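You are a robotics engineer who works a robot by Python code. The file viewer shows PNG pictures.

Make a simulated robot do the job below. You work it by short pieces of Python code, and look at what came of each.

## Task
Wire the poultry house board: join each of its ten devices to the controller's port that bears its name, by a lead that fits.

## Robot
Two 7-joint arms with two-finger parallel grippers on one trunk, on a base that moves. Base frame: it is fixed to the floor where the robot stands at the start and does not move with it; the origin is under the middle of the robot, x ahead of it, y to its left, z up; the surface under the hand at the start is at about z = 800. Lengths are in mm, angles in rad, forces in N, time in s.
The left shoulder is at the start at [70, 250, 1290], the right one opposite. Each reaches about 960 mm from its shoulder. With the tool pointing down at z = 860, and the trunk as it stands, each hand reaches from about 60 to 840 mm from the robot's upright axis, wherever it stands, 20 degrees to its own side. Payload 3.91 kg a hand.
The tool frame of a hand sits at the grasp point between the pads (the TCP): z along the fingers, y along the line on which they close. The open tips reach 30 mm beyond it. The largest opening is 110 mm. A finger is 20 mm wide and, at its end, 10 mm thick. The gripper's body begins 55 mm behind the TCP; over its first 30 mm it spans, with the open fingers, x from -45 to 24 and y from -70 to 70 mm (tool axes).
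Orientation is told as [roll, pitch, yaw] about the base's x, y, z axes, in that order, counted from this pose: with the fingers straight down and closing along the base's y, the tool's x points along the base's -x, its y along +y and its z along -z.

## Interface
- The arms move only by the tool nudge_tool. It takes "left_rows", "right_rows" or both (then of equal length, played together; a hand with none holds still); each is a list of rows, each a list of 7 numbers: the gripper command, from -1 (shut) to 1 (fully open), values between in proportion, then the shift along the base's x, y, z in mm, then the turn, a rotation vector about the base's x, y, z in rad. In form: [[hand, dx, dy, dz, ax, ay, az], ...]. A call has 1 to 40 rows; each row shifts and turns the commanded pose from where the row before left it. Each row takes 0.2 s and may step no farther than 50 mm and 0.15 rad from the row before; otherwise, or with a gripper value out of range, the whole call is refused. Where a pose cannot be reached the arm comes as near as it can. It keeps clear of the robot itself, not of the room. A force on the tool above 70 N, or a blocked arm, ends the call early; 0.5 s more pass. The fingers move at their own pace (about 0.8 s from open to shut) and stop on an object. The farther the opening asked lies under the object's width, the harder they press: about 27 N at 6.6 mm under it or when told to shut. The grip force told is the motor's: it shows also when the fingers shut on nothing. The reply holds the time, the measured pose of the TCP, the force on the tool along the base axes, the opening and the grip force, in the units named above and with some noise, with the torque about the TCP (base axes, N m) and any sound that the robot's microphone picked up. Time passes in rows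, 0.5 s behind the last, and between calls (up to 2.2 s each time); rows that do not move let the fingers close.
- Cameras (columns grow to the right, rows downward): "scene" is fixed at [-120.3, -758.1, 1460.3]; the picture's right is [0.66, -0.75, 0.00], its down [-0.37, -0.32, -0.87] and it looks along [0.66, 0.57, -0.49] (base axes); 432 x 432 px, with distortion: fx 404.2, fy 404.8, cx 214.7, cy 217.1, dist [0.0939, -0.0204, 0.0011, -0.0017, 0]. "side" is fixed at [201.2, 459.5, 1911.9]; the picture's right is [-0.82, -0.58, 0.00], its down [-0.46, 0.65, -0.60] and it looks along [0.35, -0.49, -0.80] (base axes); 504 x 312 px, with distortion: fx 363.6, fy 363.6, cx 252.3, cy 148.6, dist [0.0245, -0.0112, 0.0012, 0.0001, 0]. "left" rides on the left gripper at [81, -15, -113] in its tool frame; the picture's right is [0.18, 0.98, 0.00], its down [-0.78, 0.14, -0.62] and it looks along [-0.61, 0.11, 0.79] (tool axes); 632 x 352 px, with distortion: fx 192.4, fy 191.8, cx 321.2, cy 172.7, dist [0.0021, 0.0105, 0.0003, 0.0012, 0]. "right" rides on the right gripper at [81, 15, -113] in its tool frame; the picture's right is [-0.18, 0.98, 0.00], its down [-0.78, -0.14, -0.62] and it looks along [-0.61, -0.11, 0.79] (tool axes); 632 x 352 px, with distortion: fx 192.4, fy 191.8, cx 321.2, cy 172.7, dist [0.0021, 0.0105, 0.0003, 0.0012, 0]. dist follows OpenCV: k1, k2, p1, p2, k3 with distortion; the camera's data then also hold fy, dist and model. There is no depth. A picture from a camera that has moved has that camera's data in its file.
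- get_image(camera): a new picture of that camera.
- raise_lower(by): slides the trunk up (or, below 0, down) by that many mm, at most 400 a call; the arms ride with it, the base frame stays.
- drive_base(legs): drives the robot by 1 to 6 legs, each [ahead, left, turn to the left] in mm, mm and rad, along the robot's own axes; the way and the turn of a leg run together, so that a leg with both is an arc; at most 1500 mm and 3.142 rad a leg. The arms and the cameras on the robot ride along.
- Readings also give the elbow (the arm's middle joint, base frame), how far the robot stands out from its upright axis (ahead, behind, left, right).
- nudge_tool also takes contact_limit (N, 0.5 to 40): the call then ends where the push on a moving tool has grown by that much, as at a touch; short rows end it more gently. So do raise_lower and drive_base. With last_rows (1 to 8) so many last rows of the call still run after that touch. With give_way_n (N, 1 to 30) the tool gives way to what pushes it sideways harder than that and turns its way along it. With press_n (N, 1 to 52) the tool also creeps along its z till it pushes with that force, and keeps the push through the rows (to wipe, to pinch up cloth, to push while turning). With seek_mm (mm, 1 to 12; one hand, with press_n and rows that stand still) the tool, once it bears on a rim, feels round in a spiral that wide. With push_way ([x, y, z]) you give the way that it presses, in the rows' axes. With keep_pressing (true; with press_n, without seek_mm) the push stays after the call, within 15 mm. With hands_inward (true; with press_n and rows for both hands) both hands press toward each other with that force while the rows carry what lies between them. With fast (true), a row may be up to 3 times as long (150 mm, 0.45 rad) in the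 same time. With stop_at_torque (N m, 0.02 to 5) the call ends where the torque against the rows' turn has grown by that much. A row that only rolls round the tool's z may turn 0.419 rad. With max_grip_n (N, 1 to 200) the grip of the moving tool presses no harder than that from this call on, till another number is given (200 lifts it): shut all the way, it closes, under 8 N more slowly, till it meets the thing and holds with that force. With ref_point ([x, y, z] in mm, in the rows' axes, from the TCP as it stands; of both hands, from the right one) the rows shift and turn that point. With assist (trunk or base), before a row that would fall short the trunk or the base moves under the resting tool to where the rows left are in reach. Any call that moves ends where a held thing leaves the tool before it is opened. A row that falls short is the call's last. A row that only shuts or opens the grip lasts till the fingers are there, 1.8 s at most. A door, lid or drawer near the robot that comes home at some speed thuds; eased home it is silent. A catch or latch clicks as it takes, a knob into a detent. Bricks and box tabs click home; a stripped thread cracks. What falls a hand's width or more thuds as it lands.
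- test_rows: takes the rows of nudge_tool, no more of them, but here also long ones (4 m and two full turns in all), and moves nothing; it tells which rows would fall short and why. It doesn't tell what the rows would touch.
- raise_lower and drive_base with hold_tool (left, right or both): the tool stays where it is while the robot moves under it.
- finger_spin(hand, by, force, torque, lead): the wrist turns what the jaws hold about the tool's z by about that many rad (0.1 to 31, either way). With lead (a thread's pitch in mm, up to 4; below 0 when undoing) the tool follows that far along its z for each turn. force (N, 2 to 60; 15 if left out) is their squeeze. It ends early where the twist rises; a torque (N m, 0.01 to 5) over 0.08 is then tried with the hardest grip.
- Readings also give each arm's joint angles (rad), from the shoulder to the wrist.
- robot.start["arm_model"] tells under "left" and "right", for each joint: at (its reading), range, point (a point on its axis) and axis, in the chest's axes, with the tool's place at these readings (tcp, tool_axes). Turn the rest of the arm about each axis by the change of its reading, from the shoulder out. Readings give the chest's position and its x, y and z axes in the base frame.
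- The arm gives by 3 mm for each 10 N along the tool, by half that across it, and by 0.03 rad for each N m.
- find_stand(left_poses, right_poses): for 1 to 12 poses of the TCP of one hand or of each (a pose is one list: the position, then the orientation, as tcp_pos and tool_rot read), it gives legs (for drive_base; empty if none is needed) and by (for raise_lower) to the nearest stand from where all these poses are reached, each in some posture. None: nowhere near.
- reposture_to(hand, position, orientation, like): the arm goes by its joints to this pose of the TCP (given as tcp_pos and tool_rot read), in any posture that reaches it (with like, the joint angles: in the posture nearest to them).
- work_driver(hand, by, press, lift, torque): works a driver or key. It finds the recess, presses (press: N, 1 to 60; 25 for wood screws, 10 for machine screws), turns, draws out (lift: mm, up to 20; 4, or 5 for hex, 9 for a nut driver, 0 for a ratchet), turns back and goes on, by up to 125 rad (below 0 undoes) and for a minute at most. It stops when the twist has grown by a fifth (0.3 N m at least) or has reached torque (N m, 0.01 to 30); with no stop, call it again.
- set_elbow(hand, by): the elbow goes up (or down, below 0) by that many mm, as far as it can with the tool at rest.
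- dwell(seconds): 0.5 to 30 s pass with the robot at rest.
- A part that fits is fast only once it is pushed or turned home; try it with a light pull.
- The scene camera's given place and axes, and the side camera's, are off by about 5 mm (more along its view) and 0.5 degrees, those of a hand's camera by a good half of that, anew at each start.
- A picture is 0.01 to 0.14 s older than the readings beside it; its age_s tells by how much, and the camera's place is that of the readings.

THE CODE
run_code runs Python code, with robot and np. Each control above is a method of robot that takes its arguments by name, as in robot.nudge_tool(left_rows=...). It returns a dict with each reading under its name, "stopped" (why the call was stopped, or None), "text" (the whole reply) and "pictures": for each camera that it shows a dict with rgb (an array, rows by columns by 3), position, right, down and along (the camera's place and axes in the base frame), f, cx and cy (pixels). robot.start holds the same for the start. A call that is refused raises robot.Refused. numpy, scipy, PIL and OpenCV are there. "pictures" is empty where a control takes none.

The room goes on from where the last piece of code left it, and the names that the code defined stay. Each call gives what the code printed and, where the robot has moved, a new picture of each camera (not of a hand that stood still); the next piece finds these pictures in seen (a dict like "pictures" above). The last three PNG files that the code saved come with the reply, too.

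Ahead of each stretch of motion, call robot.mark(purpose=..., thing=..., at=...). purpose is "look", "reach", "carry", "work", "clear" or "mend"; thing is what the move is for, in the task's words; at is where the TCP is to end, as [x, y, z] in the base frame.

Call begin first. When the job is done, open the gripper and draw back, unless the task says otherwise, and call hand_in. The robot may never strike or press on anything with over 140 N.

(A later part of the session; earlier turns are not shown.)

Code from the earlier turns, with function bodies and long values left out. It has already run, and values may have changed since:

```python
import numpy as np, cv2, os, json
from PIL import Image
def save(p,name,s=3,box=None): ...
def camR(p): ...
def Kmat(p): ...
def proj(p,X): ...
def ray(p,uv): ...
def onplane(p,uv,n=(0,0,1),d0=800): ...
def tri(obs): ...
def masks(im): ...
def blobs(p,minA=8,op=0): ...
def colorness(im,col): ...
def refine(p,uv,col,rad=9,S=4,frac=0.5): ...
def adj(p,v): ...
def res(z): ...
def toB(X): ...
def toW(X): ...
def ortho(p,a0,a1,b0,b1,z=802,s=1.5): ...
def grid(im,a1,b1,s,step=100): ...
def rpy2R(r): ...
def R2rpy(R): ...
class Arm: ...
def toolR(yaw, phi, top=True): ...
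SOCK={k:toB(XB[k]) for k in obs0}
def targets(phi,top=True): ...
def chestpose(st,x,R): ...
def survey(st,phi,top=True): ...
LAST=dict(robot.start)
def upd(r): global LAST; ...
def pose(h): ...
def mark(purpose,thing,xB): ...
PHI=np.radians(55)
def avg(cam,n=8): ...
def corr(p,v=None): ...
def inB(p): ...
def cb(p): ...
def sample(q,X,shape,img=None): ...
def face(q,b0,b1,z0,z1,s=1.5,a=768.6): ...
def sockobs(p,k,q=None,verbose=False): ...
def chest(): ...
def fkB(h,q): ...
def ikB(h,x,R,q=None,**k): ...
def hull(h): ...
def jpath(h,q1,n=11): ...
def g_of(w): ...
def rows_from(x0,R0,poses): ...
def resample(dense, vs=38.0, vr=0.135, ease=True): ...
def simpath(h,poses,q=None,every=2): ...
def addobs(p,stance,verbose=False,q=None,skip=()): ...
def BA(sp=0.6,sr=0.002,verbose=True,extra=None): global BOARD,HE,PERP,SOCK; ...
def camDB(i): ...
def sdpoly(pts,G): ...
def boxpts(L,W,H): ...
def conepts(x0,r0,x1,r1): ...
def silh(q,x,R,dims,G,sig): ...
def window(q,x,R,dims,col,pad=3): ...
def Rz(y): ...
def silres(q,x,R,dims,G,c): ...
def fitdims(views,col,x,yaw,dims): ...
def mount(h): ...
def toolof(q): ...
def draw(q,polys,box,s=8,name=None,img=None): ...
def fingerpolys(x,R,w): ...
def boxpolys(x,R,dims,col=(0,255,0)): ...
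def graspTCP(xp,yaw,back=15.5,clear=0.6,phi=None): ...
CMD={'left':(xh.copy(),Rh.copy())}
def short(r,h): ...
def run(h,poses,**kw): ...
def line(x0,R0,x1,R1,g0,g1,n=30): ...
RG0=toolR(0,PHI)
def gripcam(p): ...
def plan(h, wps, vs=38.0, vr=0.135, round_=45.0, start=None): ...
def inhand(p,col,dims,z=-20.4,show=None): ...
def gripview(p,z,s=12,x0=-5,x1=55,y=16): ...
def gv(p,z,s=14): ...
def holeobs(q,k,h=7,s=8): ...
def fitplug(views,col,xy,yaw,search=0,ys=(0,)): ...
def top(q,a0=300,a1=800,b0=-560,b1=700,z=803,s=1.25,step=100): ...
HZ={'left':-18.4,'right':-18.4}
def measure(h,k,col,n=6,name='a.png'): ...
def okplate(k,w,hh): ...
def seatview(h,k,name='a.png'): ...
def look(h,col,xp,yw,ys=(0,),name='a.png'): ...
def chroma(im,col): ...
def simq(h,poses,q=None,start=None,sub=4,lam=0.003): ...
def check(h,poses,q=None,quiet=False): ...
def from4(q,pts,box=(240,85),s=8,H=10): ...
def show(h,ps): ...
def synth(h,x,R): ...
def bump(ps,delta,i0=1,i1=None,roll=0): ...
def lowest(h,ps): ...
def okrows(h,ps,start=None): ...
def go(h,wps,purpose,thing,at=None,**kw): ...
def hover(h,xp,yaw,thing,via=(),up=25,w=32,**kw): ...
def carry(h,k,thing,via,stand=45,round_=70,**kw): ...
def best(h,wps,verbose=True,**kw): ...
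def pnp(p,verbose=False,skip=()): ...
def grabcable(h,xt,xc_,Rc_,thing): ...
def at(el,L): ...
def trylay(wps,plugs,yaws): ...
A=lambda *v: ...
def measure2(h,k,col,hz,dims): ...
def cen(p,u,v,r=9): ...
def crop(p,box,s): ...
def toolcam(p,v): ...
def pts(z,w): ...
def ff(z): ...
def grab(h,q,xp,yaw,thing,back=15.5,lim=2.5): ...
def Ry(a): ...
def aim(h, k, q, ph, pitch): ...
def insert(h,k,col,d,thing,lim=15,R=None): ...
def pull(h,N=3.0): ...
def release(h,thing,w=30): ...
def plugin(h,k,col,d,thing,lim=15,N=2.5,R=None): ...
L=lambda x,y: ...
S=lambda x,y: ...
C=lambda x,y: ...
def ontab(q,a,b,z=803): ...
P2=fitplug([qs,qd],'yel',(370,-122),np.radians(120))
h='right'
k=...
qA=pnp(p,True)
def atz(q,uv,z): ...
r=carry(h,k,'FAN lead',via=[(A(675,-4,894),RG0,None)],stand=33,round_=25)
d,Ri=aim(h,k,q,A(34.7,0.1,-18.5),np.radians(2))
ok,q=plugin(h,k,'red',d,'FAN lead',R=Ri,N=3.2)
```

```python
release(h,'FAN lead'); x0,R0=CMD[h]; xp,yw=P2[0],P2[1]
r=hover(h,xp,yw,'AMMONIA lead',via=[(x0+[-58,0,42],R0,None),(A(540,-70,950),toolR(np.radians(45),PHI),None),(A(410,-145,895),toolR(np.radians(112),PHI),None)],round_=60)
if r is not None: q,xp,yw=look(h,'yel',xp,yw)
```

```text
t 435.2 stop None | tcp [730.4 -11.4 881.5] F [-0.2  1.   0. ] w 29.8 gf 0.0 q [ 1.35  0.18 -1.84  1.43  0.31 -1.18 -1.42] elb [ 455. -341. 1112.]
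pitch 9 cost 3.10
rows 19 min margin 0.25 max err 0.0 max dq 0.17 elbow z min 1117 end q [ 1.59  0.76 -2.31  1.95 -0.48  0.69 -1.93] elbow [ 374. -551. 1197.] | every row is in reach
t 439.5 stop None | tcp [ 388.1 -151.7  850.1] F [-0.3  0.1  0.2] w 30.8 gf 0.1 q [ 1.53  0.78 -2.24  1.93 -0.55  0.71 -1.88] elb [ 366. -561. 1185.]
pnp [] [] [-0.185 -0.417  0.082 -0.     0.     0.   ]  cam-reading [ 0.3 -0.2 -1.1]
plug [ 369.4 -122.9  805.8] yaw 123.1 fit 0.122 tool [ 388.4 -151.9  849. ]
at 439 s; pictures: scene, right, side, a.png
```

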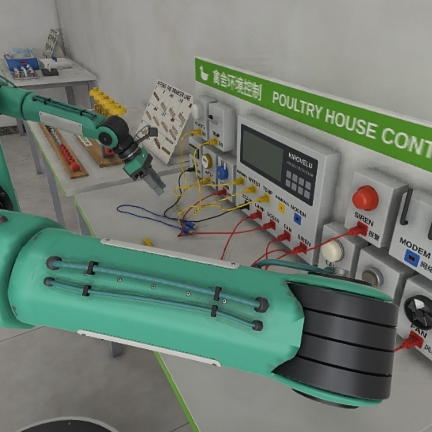

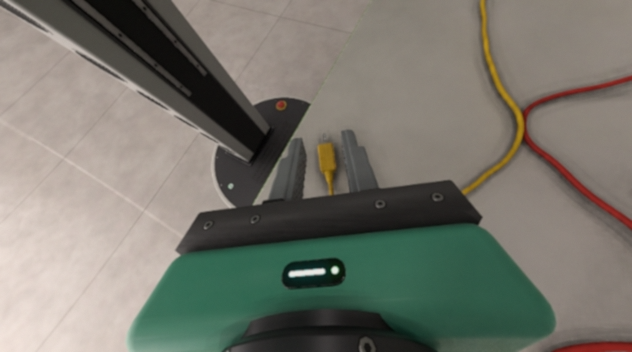

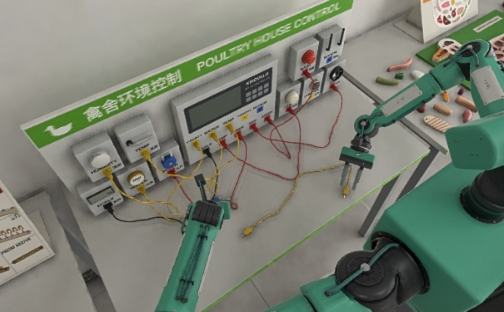

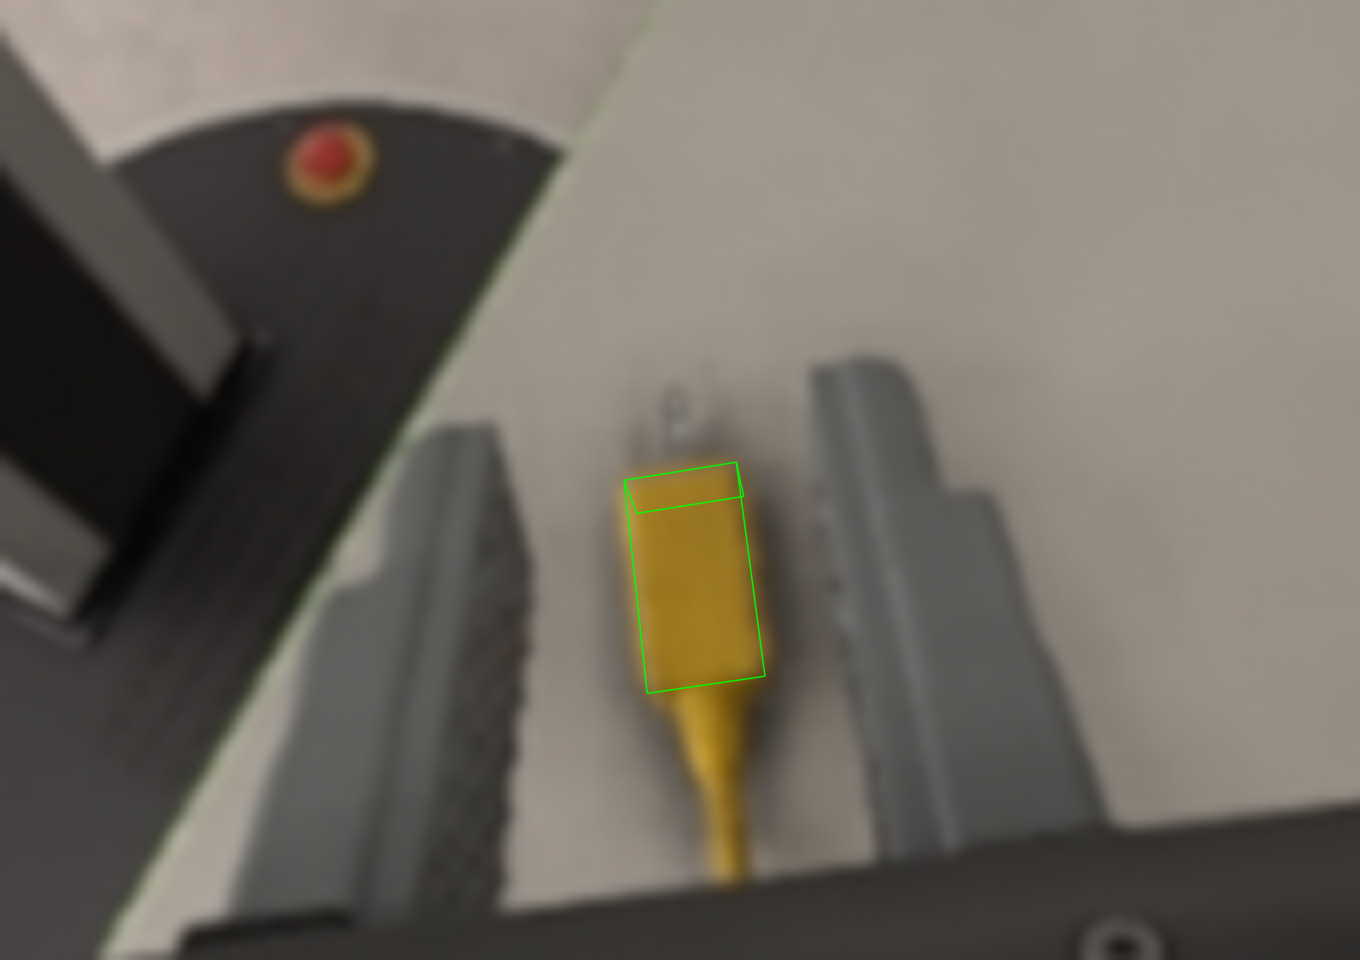

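```python
ok=grab(h,q,xp,yw,'AMMONIA lead',back=16.3); print(ok,LAST['right_grip_width'])
if ok:
    k='dAMM'; x0,R0=CMD[h]
    via=[(x0+[10,-5,70],R0,None),(A(520,-240,935),toolR(np.radians(65),PHI),None),(A(640,-302,905),toolR(np.radians(5),PHI),None)]
    ps=best(h,via+[(SOCK[k]-[34.3+47,0,HZ[h]],RG0,None)],round_=70); check(h,ps); show(h,ps)
```

```text
grab correction [ 0.2 -0.4  0. ] turn 0.1 deg down -24.4
t 441.7 stop stopped in row 8 (right hand): the force on the tool changed by as much as was asked; the commanded pose now lies on the row's line, as far along as the tool got | tcp [ 388.3 -153.3  825.9] F [0.1 0.  0.5] w 30.8 gf 0.1 q [ 1.47  0.76 -2.23  1.89 -0.56  0.71 -1.91] elb [ 364. -557. 1166.]
   >> stopped in row 8 (right hand): the force on the tool changed by as much as was asked; the commanded pose now lies on the row's line, as far along as the tool got
t 442.3 stop None | tcp [ 387.9 -153.3  826.1] F [ 0.   0.2 -0.3] w 14.1 gf 27.0 q [ 1.48  0.76 -2.23  1.89 -0.56  0.7  -1.91] elb [ 368. -553. 1166.]
True 14.1
pitch 5.25 cost 2.48
rows 20 min margin 0.32 max err 0.0 max dq 0.14 elbow z min 1182 end q [ 1.56  0.78 -2.18  1.8   0.17 -0.87 -1.26] elbow [ 369. -559. 1192.] | every row is in reach
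[ 391. -155.  847.] [ 1.53  0.78 -2.24  1.93 -0.56  0.71 -1.87] 0.05 0.0 [ 368. -560. 1182.]
[ 400. -160.  883.] [ 1.61  0.81 -2.23  1.96 -0.55  0.76 -1.83] 0.08 0.0 [ 361. -568. 1205.]
[ 412. -168.  898.] [ 1.63  0.86 -2.22  1.98 -0.51  0.73 -1.8 ] 0.06 0.0 [ 344. -584. 1210.]
[ 427. -178.  905.] [ 1.63  0.92 -2.22  2.   -0.48  0.66 -1.76] 0.07 0.0 [ 327. -600. 1210.]
[ 443. -188.  910.] [ 1.63  0.98 -2.21  2.   -0.45  0.59 -1.73] 0.07 0.0 [ 310. -613. 1210.]
[ 459. -199.  916.] [ 1.63  1.03 -2.21  2.02 -0.43  0.51 -1.7 ] 0.08 0.0 [ 294. -623. 1209.]
[ 475. -210.  920.] [ 1.64  1.07 -2.2   2.03 -0.4   0.43 -1.67] 0.09 0.0 [ 280. -632. 1209.]
[ 491. -220.  924.] [ 1.64  1.1  -2.2   2.04 -0.38  0.33 -1.63] 0.1 0.0 [ 270. -638. 1209.]
[ 508. -230.  926.] [ 1.64  1.12 -2.2   2.05 -0.36  0.22 -1.6 ] 0.11 0.0 [ 262. -642. 1209.]
[ 524. -240.  927.] [ 1.65  1.13 -2.21  2.06 -0.33  0.1  -1.56] 0.12 0.0 [ 259. -644. 1210.]
[ 539. -249.  926.] [ 1.66  1.12 -2.23  2.08 -0.3  -0.03 -1.52] 0.13 0.0 [ 260. -644. 1211.]
[ 554. -257.  925.] [ 1.66  1.11 -2.24  2.09 -0.26 -0.16 -1.49] 0.14 0.0 [ 264. -641. 1212.]
[ 569. -265.  922.] [ 1.66  1.09 -2.25  2.09 -0.21 -0.3  -1.46] 0.14 0.0 [ 272. -637. 1213.]
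[ 584. -273.  919.] [ 1.66  1.06 -2.25  2.08 -0.16 -0.44 -1.43] 0.14 0.0 [ 283. -630. 1213.]
[ 600. -281.  915.] [ 1.65  1.02 -2.24  2.07 -0.09 -0.57 -1.4 ] 0.13 0.0 [ 296. -622. 1213.]
[ 615. -289.  911.] [ 1.64  0.97 -2.23  2.05 -0.02 -0.7  -1.36] 0.13 0.0 [ 311. -612. 1212.]
[ 630. -296.  906.] [ 1.63  0.92 -2.22  2.02  0.06 -0.81 -1.32] 0.12 0.0 [ 327. -599. 1210.]
[ 652. -301.  895.] [ 1.61  0.86 -2.2   1.94  0.12 -0.88 -1.29] 0.07 0.0 [ 345. -584. 1205.]
[ 676. -302.  878.] [ 1.58  0.8  -2.19  1.85  0.16 -0.87 -1.27] 0.1 0.0 [ 362. -567. 1197.]
[ 687. -303.  870.] [ 1.56  0.78 -2.18  1.8   0.17 -0.87 -1.26] 0.04 0.0 [ 369. -559. 1192.]
at 442 s; pictures: scene, right, side
```

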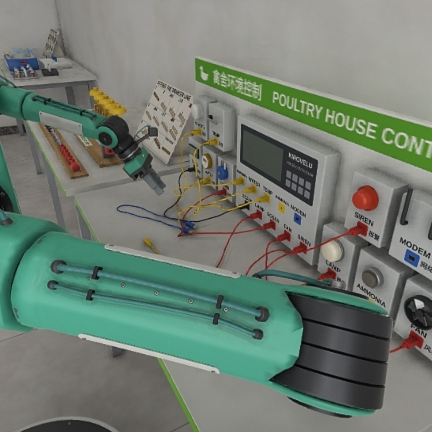

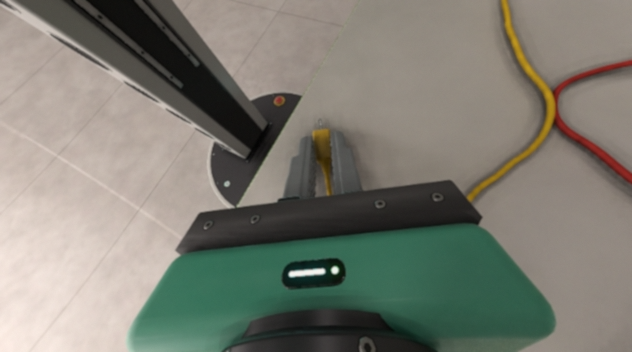

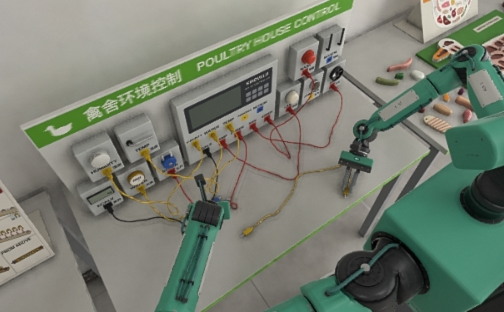

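```python
mark('carry','AMMONIA lead',ps[-1][0]); r=run(h,ps)
d,q=measure(h,k,'yel')
```

```text
t 446.8 stop None | tcp [ 684.9 -303.5  867.2] F [ 1.3  0.9 -0.1] w 14.1 gf 26.9 q [ 1.54  0.8  -2.13  1.81  0.18 -0.87 -1.3 ] elb [ 356. -567. 1178.]
pnp ['dAMM'] [] [ 0.769  1.333  0.598  0.001 -0.001 -0.   ] max px 0.02 cam-reading [ 1.1 -1.2 -0.1]
hole off [ 0.    0.21 -0.44] 4.9 5.0
in hand [ 36.04   0.25 -18.4 ] w 13.8 | tool [ 686.  -304.7  867.1] rot err [-0.    -0.004 -0.003] | to go [46.11  1.98  2.46]
at 447 s; pictures: scene, right, side, a.png
```

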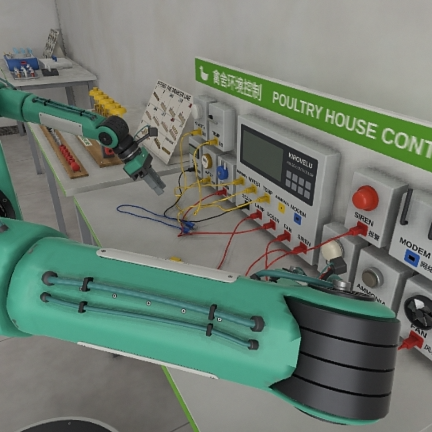

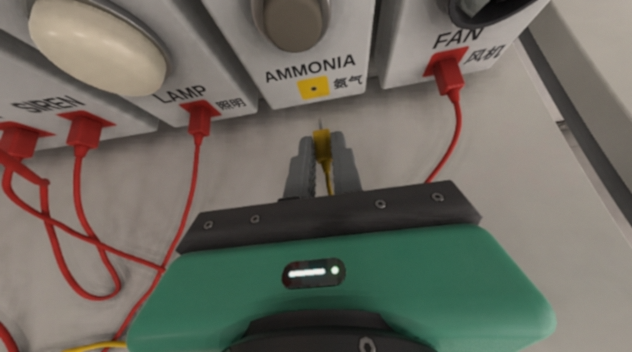

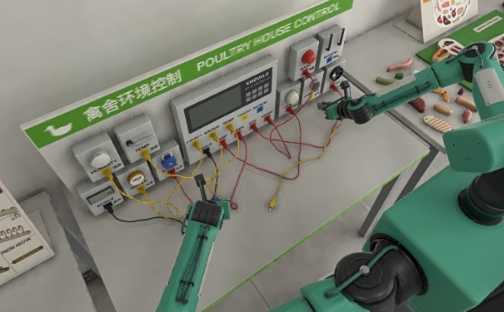

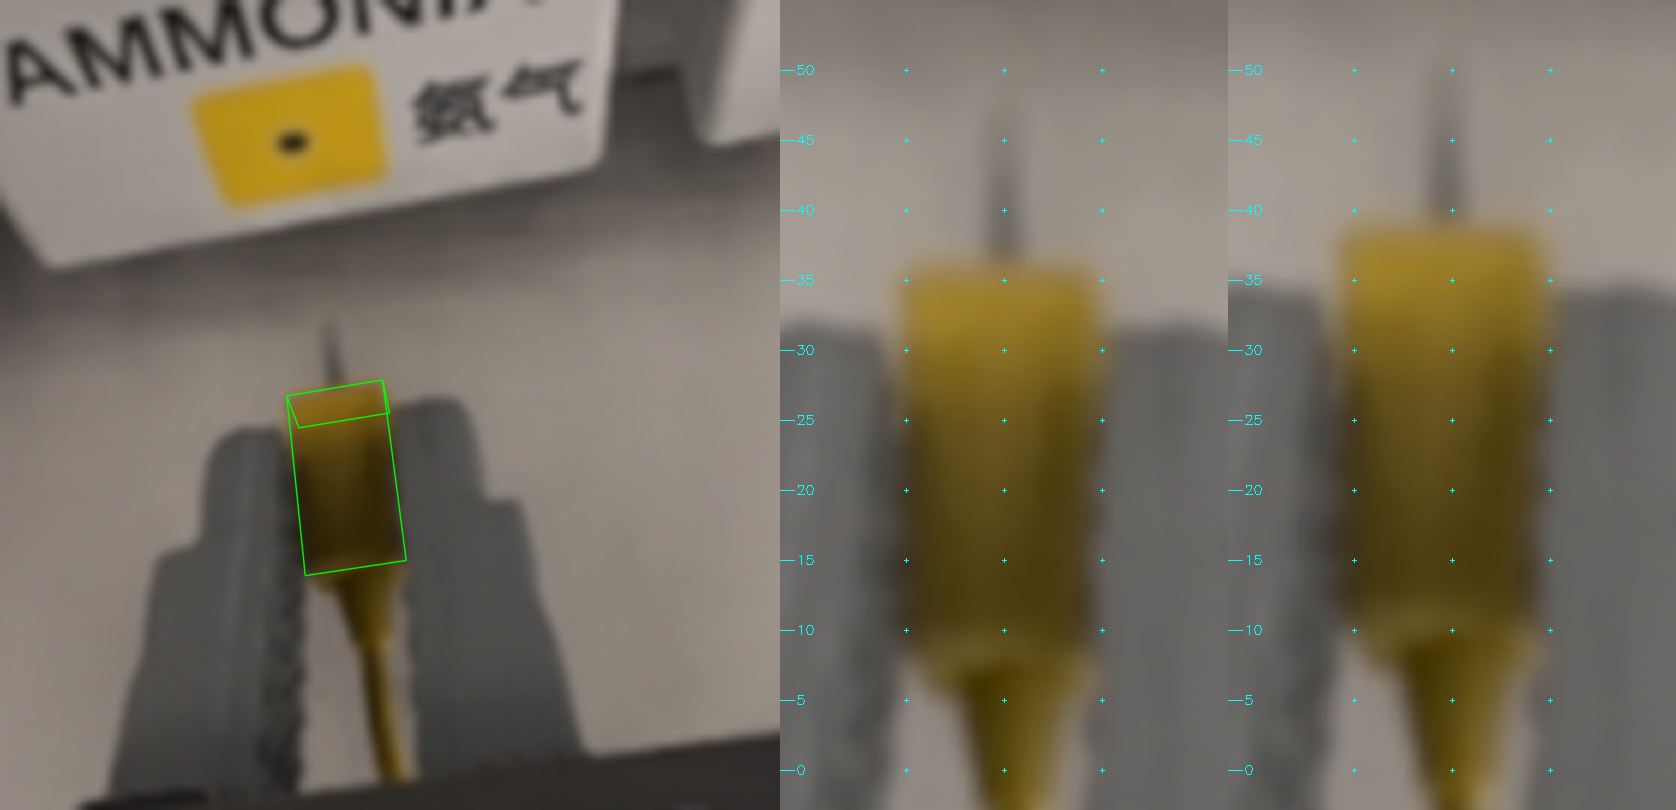

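```python
ok,q=plugin(h,k,'yel',d,'AMMONIA lead',N=3); print(ok)
pd_=avg('side',8); qd=cb(pd_); pl=avg('left',6); ql=pnp(pl)
i2=np.array(top(qd,320,700,-400,340,s=2,step=50)); Image.fromarray(i2).save('b.png')
```

```text
t 450.4 stop stopped in row 11 (right hand): the force on the tool changed by as much as was asked; the commanded pose now lies on the row's line, as far along as the tool got | tcp [ 731.1 -302.1  871.2] F [-4.5 -2.8  1.6] w 14.0 gf 26.9 q [ 1.55  0.74 -2.12  1.67  0.26 -0.8  -1.35] elb [ 379. -545. 1182.]
   >> heard: snap
   >> stopped in row 11 (right hand): the force on the tool changed by as much as was asked; the commanded pose now lies on the row's line, as far along as the tool got
went 46.1 of 46.1 snap
pnp [] [] [ 0.91   0.747  0.309  0.    -0.    -0.   ]  cam-reading [ 0.6  0.6 -0.5]
tool [ 731.6 -301.5  870.7] rel socket [ 36.6  -1.  -19.3]
t 451.2 stop None | tcp [ 731.  -302.2  871.1] F [ 4.  -3.7 -2.7] w 14.0 gf 26.8 q [ 1.55  0.74 -2.12  1.68  0.25 -0.8  -1.34] elb [ 375. -551. 1180.]
   >> left_mean force: [-0.17, -0.21, -0.4]
   >> right_mean force: [3.58, -3.16, -2.33]
pull 4.0 N, moved -0.1 of -3.6
True
at 451 s; pictures: scene, right, side, a.png, b.png
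```

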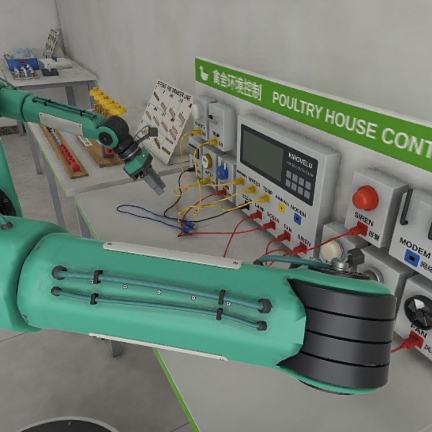

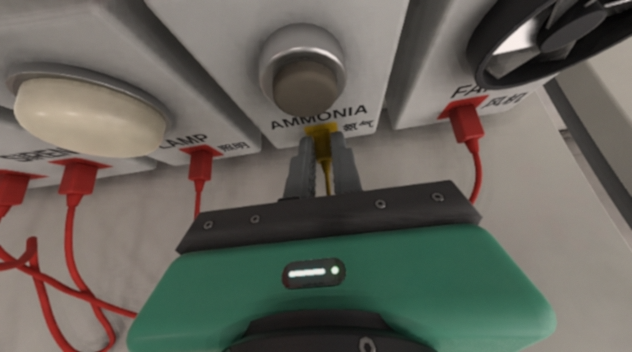

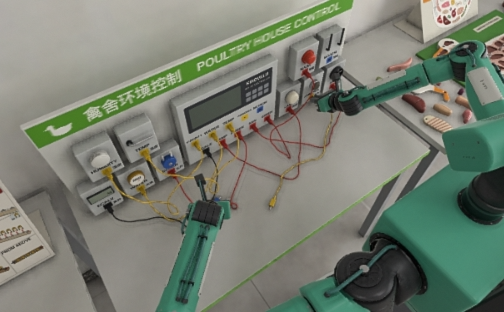

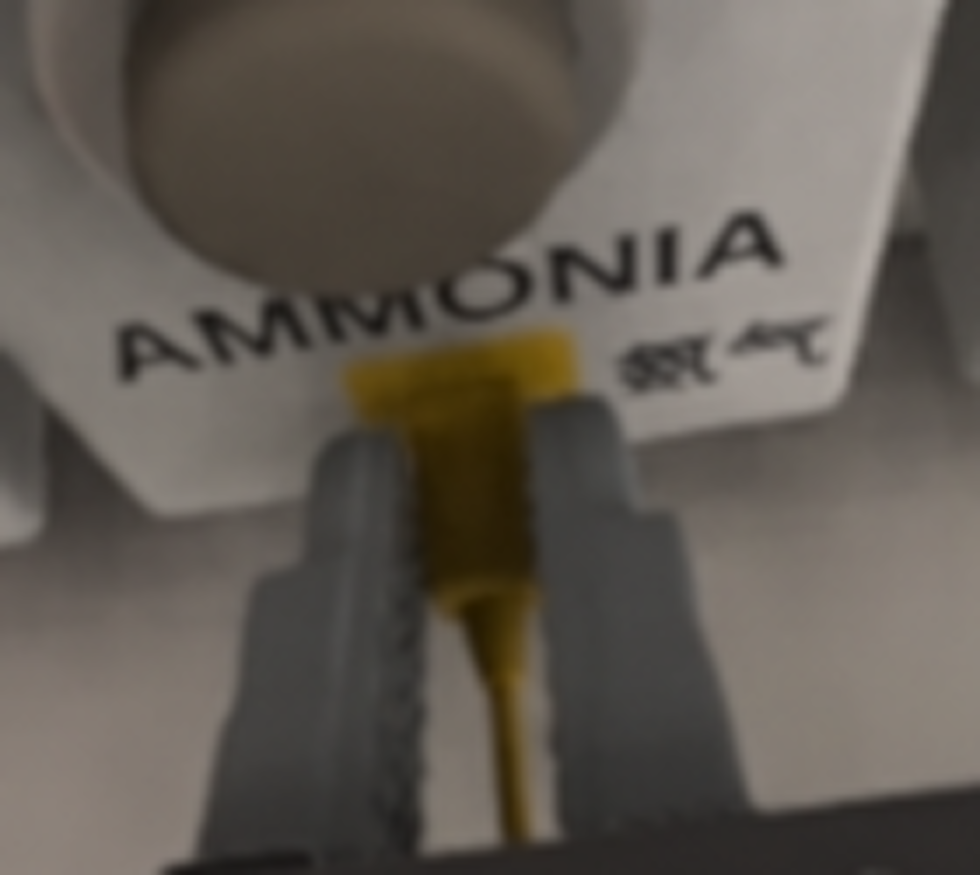

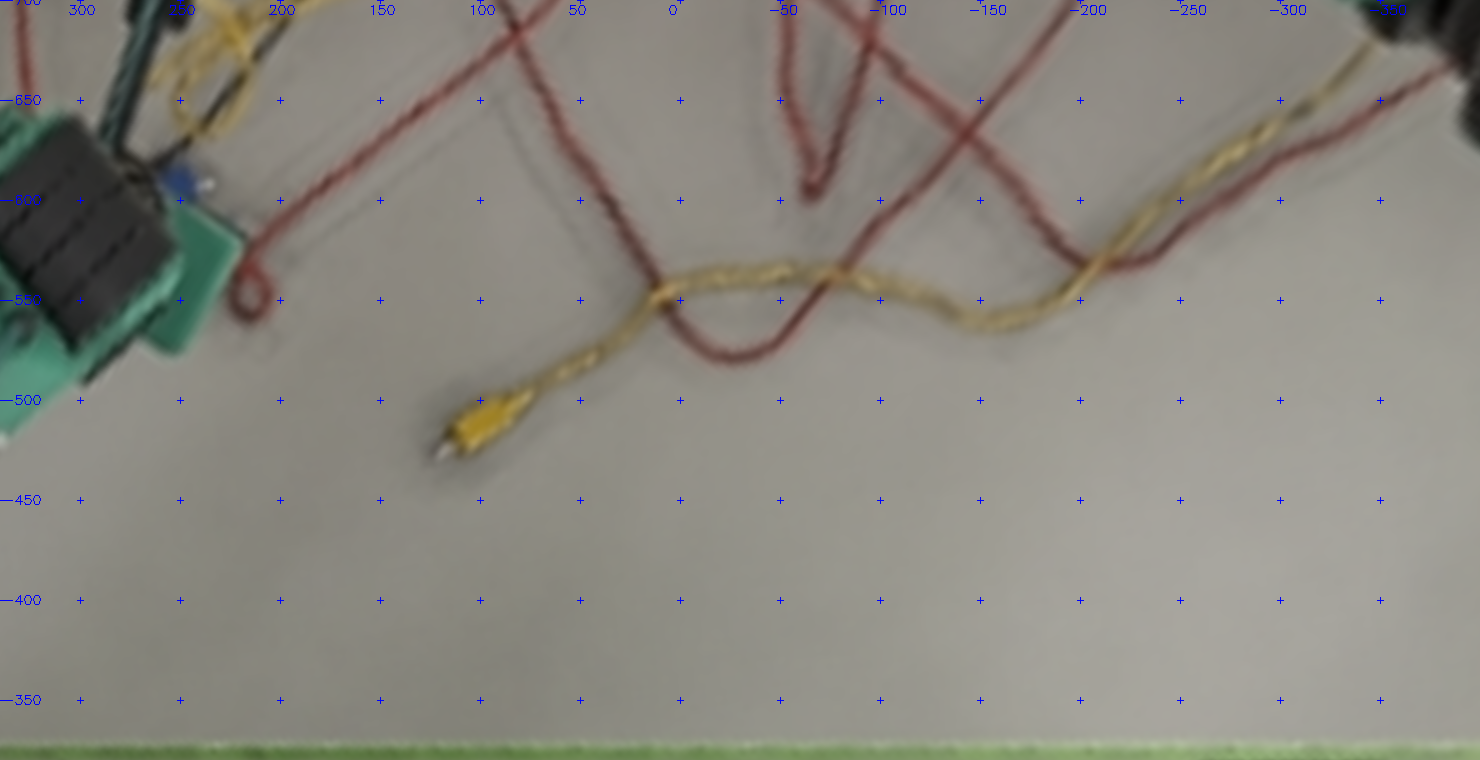

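```python
P1=fitplug([qd,ql],'yel',(480,111),np.radians(122)); print(P1[0].round(1),np.degrees(P1[1]),P1[2])
release(h,'AMMONIA lead'); x0,R0=CMD[h]; xp,yw=P1[0],P1[1]
r=hover(h,xp,yw,'AMMONIA lead',via=[(x0+[-58,0,42],R0,None),(A(575,-240,945),toolR(np.radians(20),PHI),None),(A(505,50,900),toolR(np.radians(112),PHI),None)],round_=70)
if r is not None: q,xp,yw=look(h,'yel',xp,yw)
```

```text
[478.3 112.2 805.8] 124.00340730997384 0.13483571569449554
t 452.1 stop None | tcp [ 729.2 -300.3  871.9] F [0.4 0.5 0.2] w 29.9 gf 0.0 q [ 1.55  0.74 -2.12  1.68  0.25 -0.79 -1.35] elb [ 375. -551. 1180.]
rows 20 min margin 0.30 max err 0.0 max dq 0.13 elbow z min 1188 end q [ 1.58  0.11 -2.25  1.41 -0.08  0.73 -1.93] elbow [ 473. -317. 1188.] | every row is in reach
t 456.5 stop None | tcp [497.2  85.  850. ] F [-0.2  0.7 -0.7] w 30.8 gf 0.1 q [ 1.57  0.12 -2.23  1.41 -0.11  0.74 -1.91] elb [ 467. -320. 1183.]
pnp [] [] [-0.305 -0.272  1.092 -0.     0.     0.   ]  cam-reading [ 0.5 -0.2 -0.3]
plug [479.1 114.3 805.8] yaw 123.3 fit 0.120 tool [497.8  84.8 849.7]
at 456 s; pictures: scene, right, side, a.png
```

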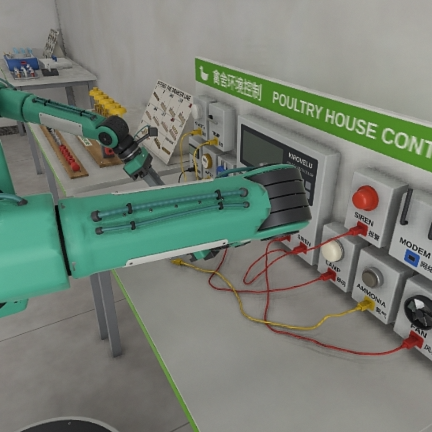

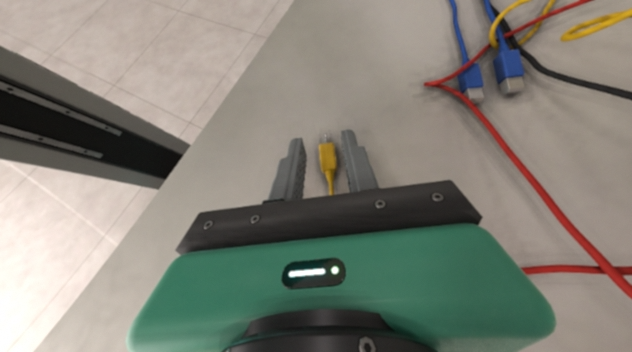

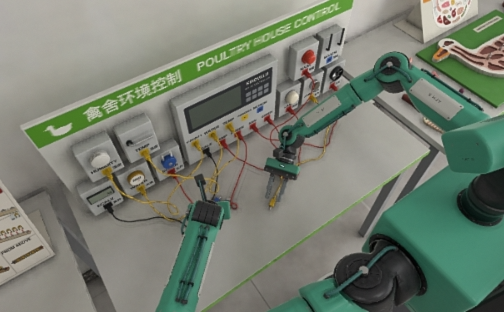

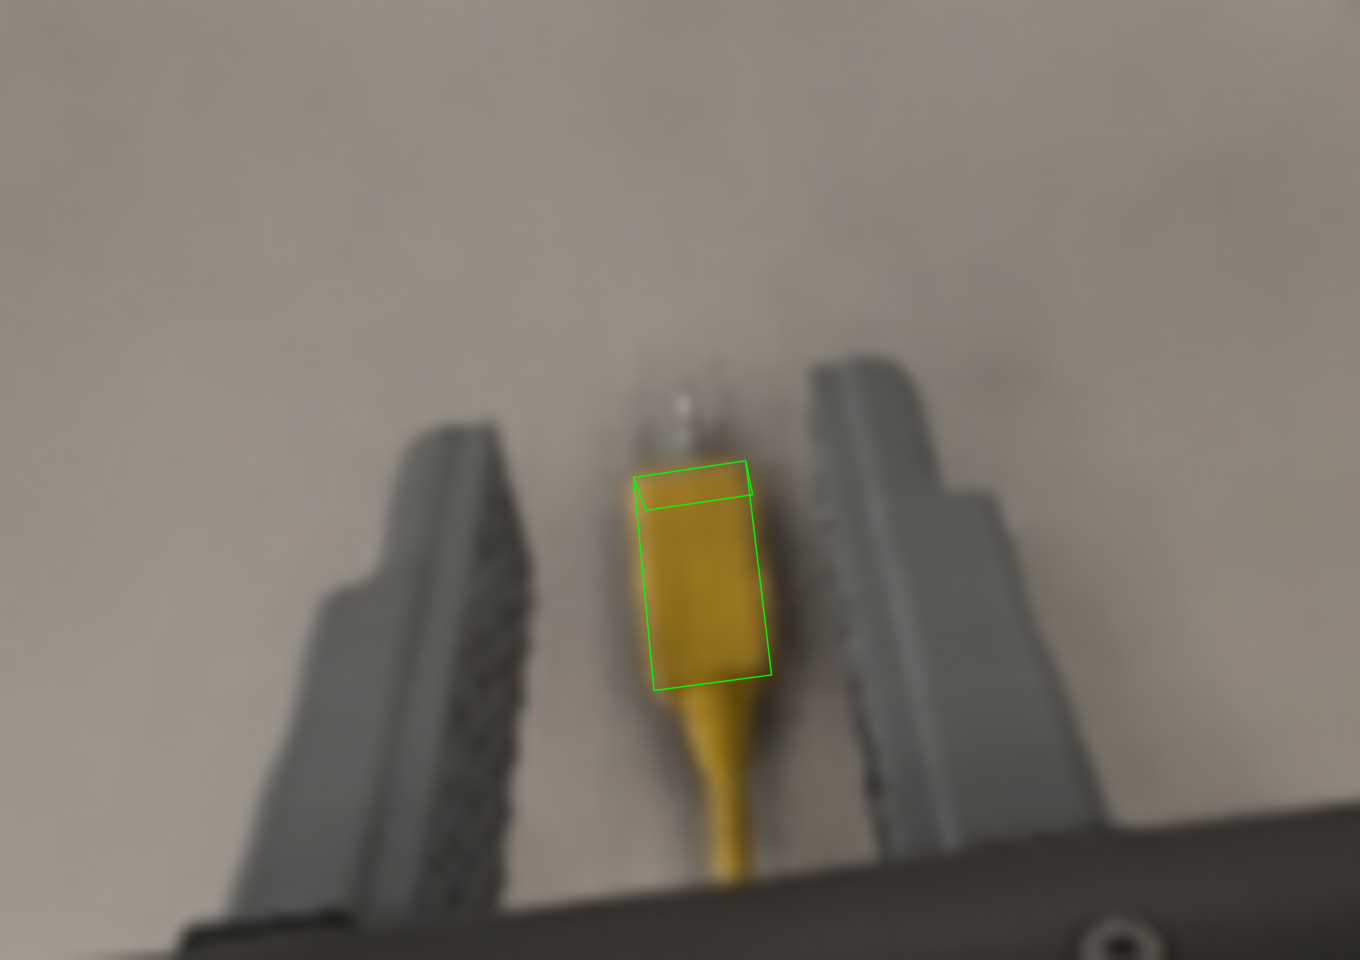

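```python
pB=avg(h,16); qB=pnp(pB); save(pB,'b.png',12,(440,0,560,110))
ok=grab(h,q,xp,yw,'AMMONIA lead',back=16.3); print(ok,LAST['right_grip_width'])
if ok:
    k='cAMM'; x0,R0=CMD[h]
    r=carry(h,k,'AMMONIA lead',via=[(x0+[10,-12,65],R0,None),(A(560,40,950),toolR(np.radians(55),PHI),None),(A(630,22,957),RG0,None)],stand=47,round_=60)
    if r is not None: d,q=measure(h,k,'yel')
```

```text
grab correction [0.6 0.1 0. ] turn 0.7 deg down -25.1
t 458.7 stop stopped in row 8 (right hand): the force on the tool changed by as much as was asked; the commanded pose now lies on the row's line, as far along as the tool got | tcp [501.3  82.7 824.5] F [0.2 0.6 0.5] w 30.8 gf 0.2 q [ 1.52  0.1  -2.24  1.36 -0.1   0.73 -1.94] elb [ 468. -317. 1165.]
   >> stopped in row 8 (right hand): the force on the tool changed by as much as was asked; the commanded pose now lies on the row's line, as far along as the tool got
t 459.2 stop None | tcp [500.4  83.2 824.6] F [-0.2 -0.2 -0.3] w 14.0 gf 27.5 q [ 1.52  0.1  -2.24  1.36 -0.1   0.73 -1.94] elb [ 468. -317. 1165.]
True 14.0
rows 21 min margin 0.32 max err 0.0 max dq 0.14 elbow z min 1181 end q [ 1.65  0.09 -2.02  1.59  0.61 -1.23 -1.26] elbow [ 473. -309. 1221.] | every row is in reach
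t 463.8 stop None | tcp [689.1  20.2 954.8] F [-0.5  0.1  0. ] w 14.1 gf 27.5 q [ 1.64  0.1  -2.01  1.59  0.6  -1.23 -1.27] elb [ 470. -311. 1217.]
pnp ['cAMM', 'cMOD'] [] [ 1.337  1.364  1.049  0.001 -0.001  0.001] max px 0.06 cam-reading [ 0.7 -0.  -1.2]
hole off [ 0.    0.17 -0.42] 4.8 5.1
in hand [ 36.88   0.08 -18.4 ] w 13.4 | tool [689.8  20.2 953.6] rot err [-0.001 -0.003  0.006] | to go [41.49  1.14 -0.47]
at 464 s; pictures: scene, right, side, b.png, a.png
```

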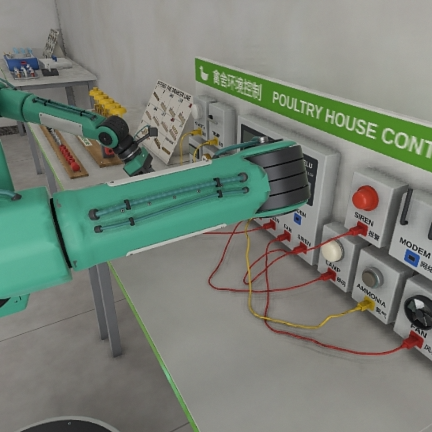

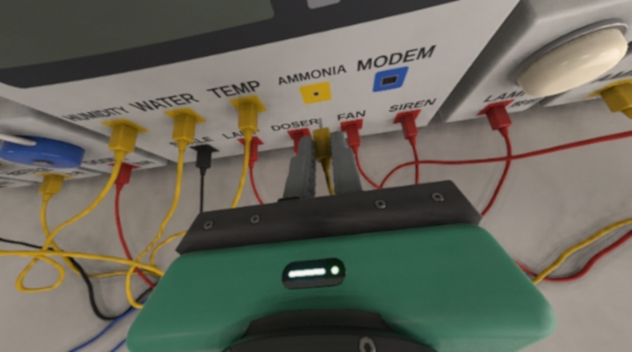

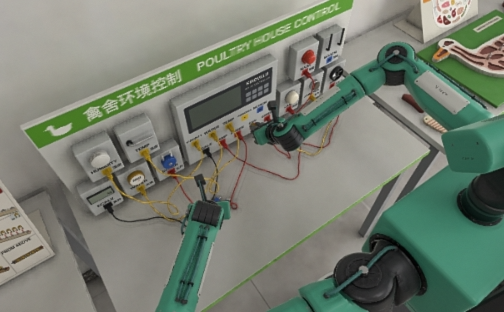

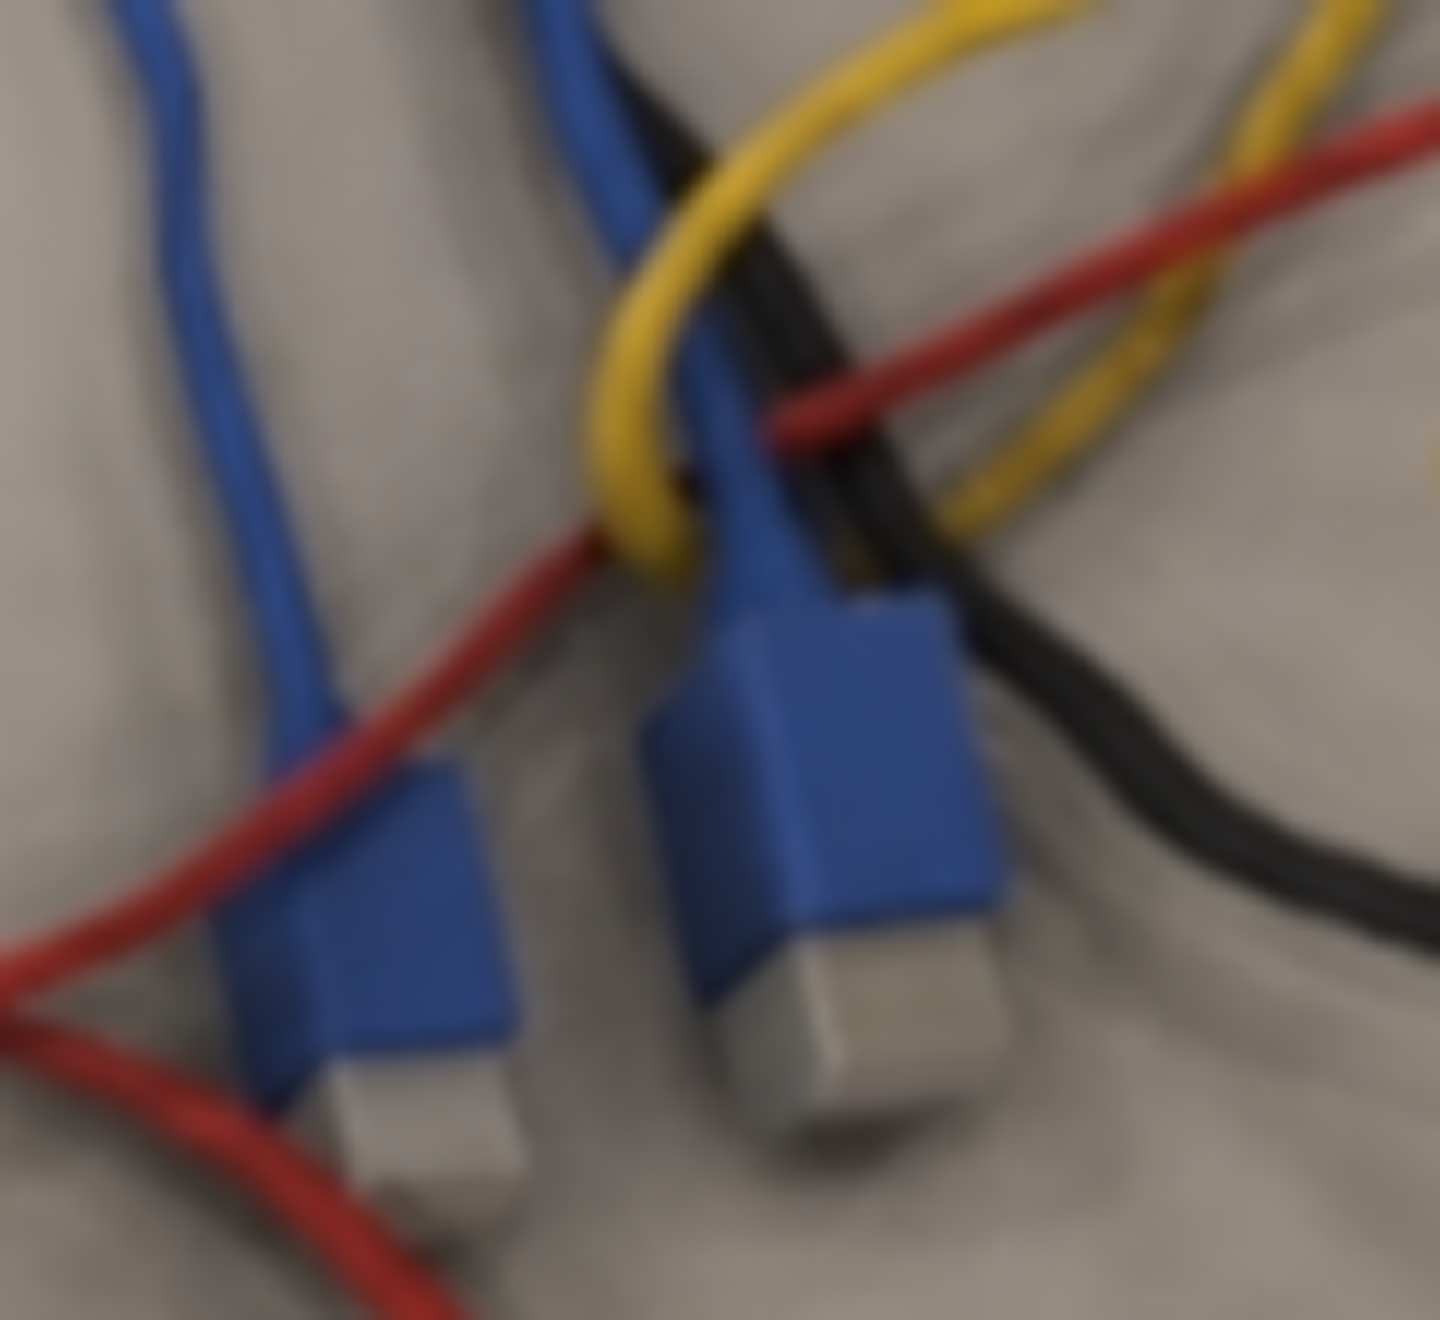

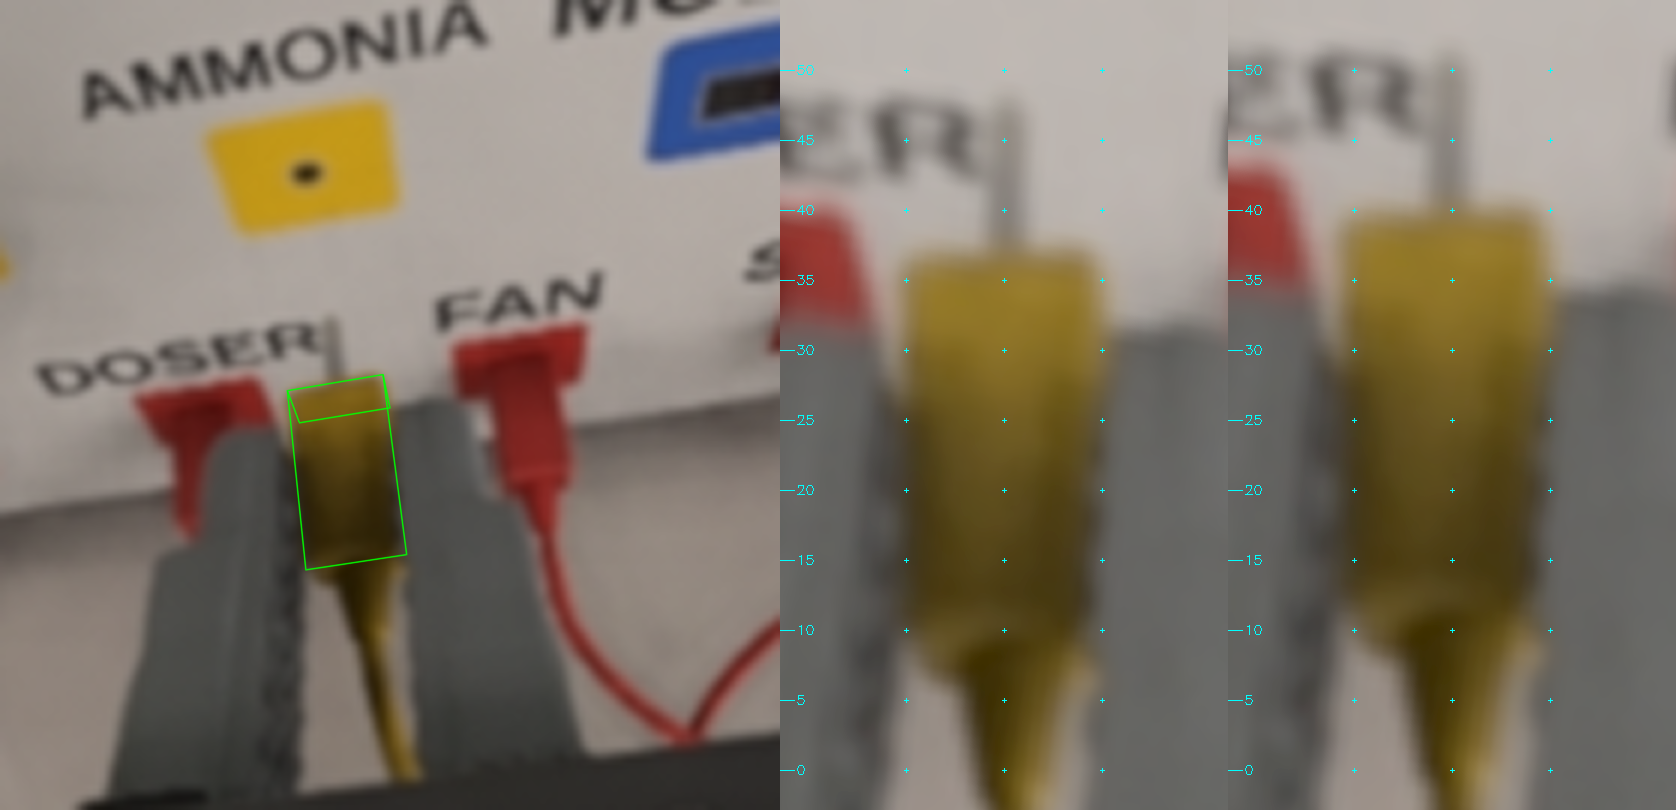

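```python
d,Ri=aim(h,k,q,A(36.9,0.1,-18.6),np.radians(2))
ok,q=plugin(h,k,'yel',d,'AMMONIA lead',R=Ri,N=2.8); print(ok)
```

```text
to go [40.84  1.12 -1.58]
t 466.9 stop stopped in row 11 (right hand): the force on the tool changed by as much as was asked; the commanded pose now lies on the row's line, as far along as the tool got | tcp [730.3  23.9 952.3] F [-1.8 -1.2  0.4] w 14.0 gf 27.3 q [ 1.63  0.07 -2.02  1.46  0.59 -1.16 -1.31] elb [ 472. -301. 1212.]
   >> heard: snap
   >> stopped in row 11 (right hand): the force on the tool changed by as much as was asked; the commanded pose now lies on the row's line, as far along as the tool got
went 41.1 of 40.8 snap
pnp ['cMOD'] [] [-0.262  0.831  0.026  0.    -0.    -0.   ] max px 0.01 cam-reading [ 0.3 -1.7 -0.6]
tool [730.5  22.2 951.7] rel socket [ 37.7  -0.5 -16.8]
t 467.6 stop None | tcp [730.1  23.9 951.9] F [ 2.8 -1.3  2.2] w 14.0 gf 27.3 q [ 1.63  0.07 -2.02  1.46  0.58 -1.16 -1.29] elb [ 472. -302. 1213.]
   >> left_mean force: [0.36, -0.23, -0.03]
   >> right_mean force: [0.93, -2.22, 1.89]
pull 2.8 N, moved -0.2 of -2.2
True
at 468 s; pictures: scene, right, side, a.png
```

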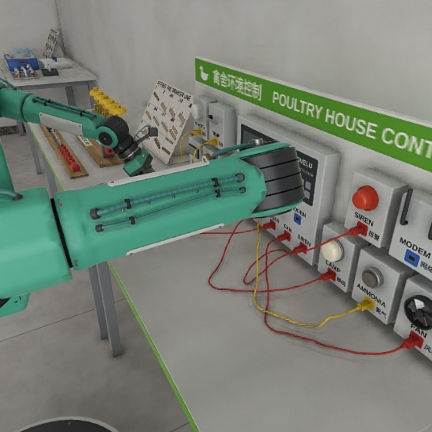

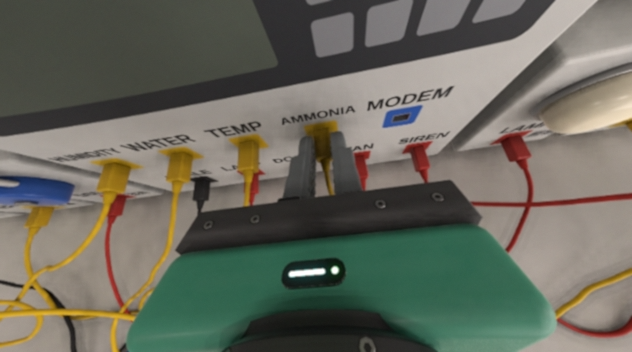

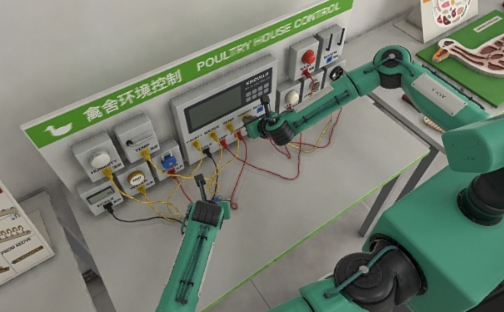

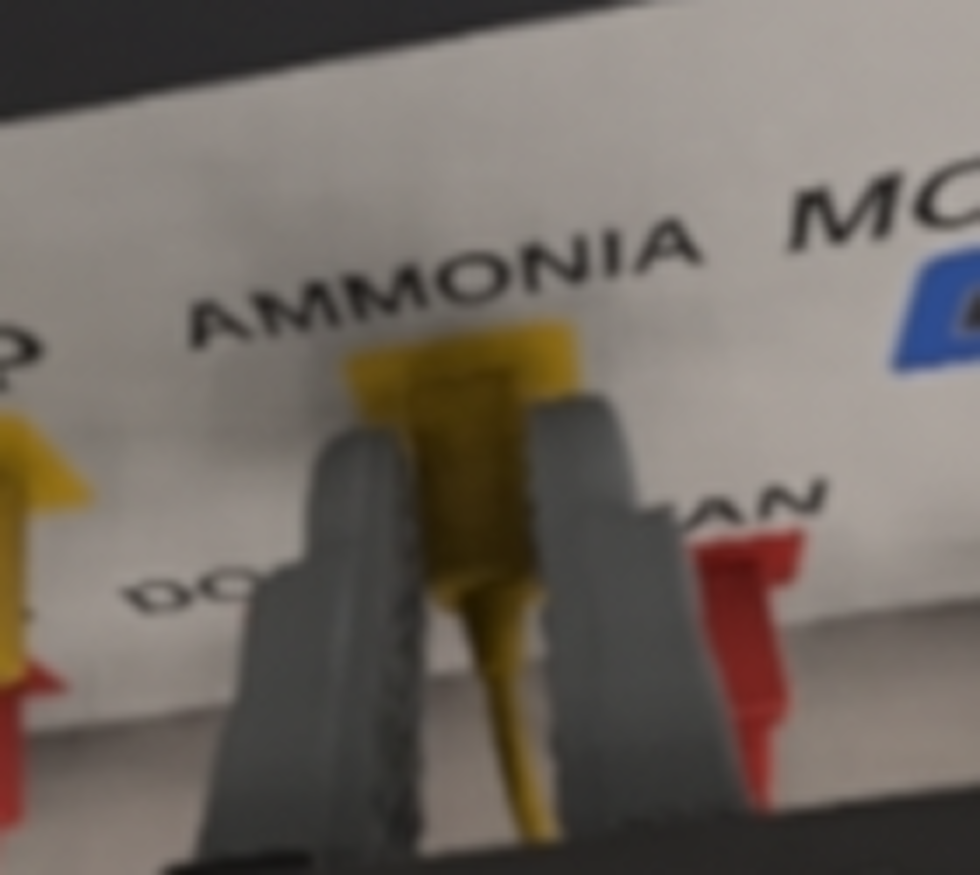

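```python
def rect(q,c,w=20,s=20):
    bb=c[1]+w-np.arange(2*w*s)/s; zz=c[2]+w-np.arange(2*w*s)/s; Z,B=np.meshgrid(zz,bb,indexing='ij')
    im=np.array(sample(q,np.c_[np.full(Z.size,c[0]),B.ravel(),Z.ravel()],Z.shape)).copy()
    for i in range(0,2*w+1,5):
        for j in range(0,2*w+1,5): cv2.circle(im,(i*s,j*s),2,(0,255,0),-1)
    return im
p=avg('right',16); qq=pnp(p,True,skip=('cAMM',))
Image.fromarray(rect(qq,SOCK['cMOD'])).save('a.png')
pl=avg('left',16); ql=pnp(pl)
i1=np.array(top(ql,555,635,195,295,z=812,s=12,step=10)); i2=np.array(top(qB,555,635,195,295,z=812,s=12,step=10))
Image.fromarray(i1).save('b.png'); Image.fromarray(i2).save('c.png'); print(ql['position'],qB['position'])
```

```text
pnp ['cMOD'] [] [ 0.431  0.186  0.525 -0.    -0.001 -0.   ] max px 0.02 cam-reading [-0.1 -1.3  0.1]
[ 528.382  323.605 1082.995] [536.834  50.644 982.777]
at 468 s; pictures: a.png, b.png, c.png
```

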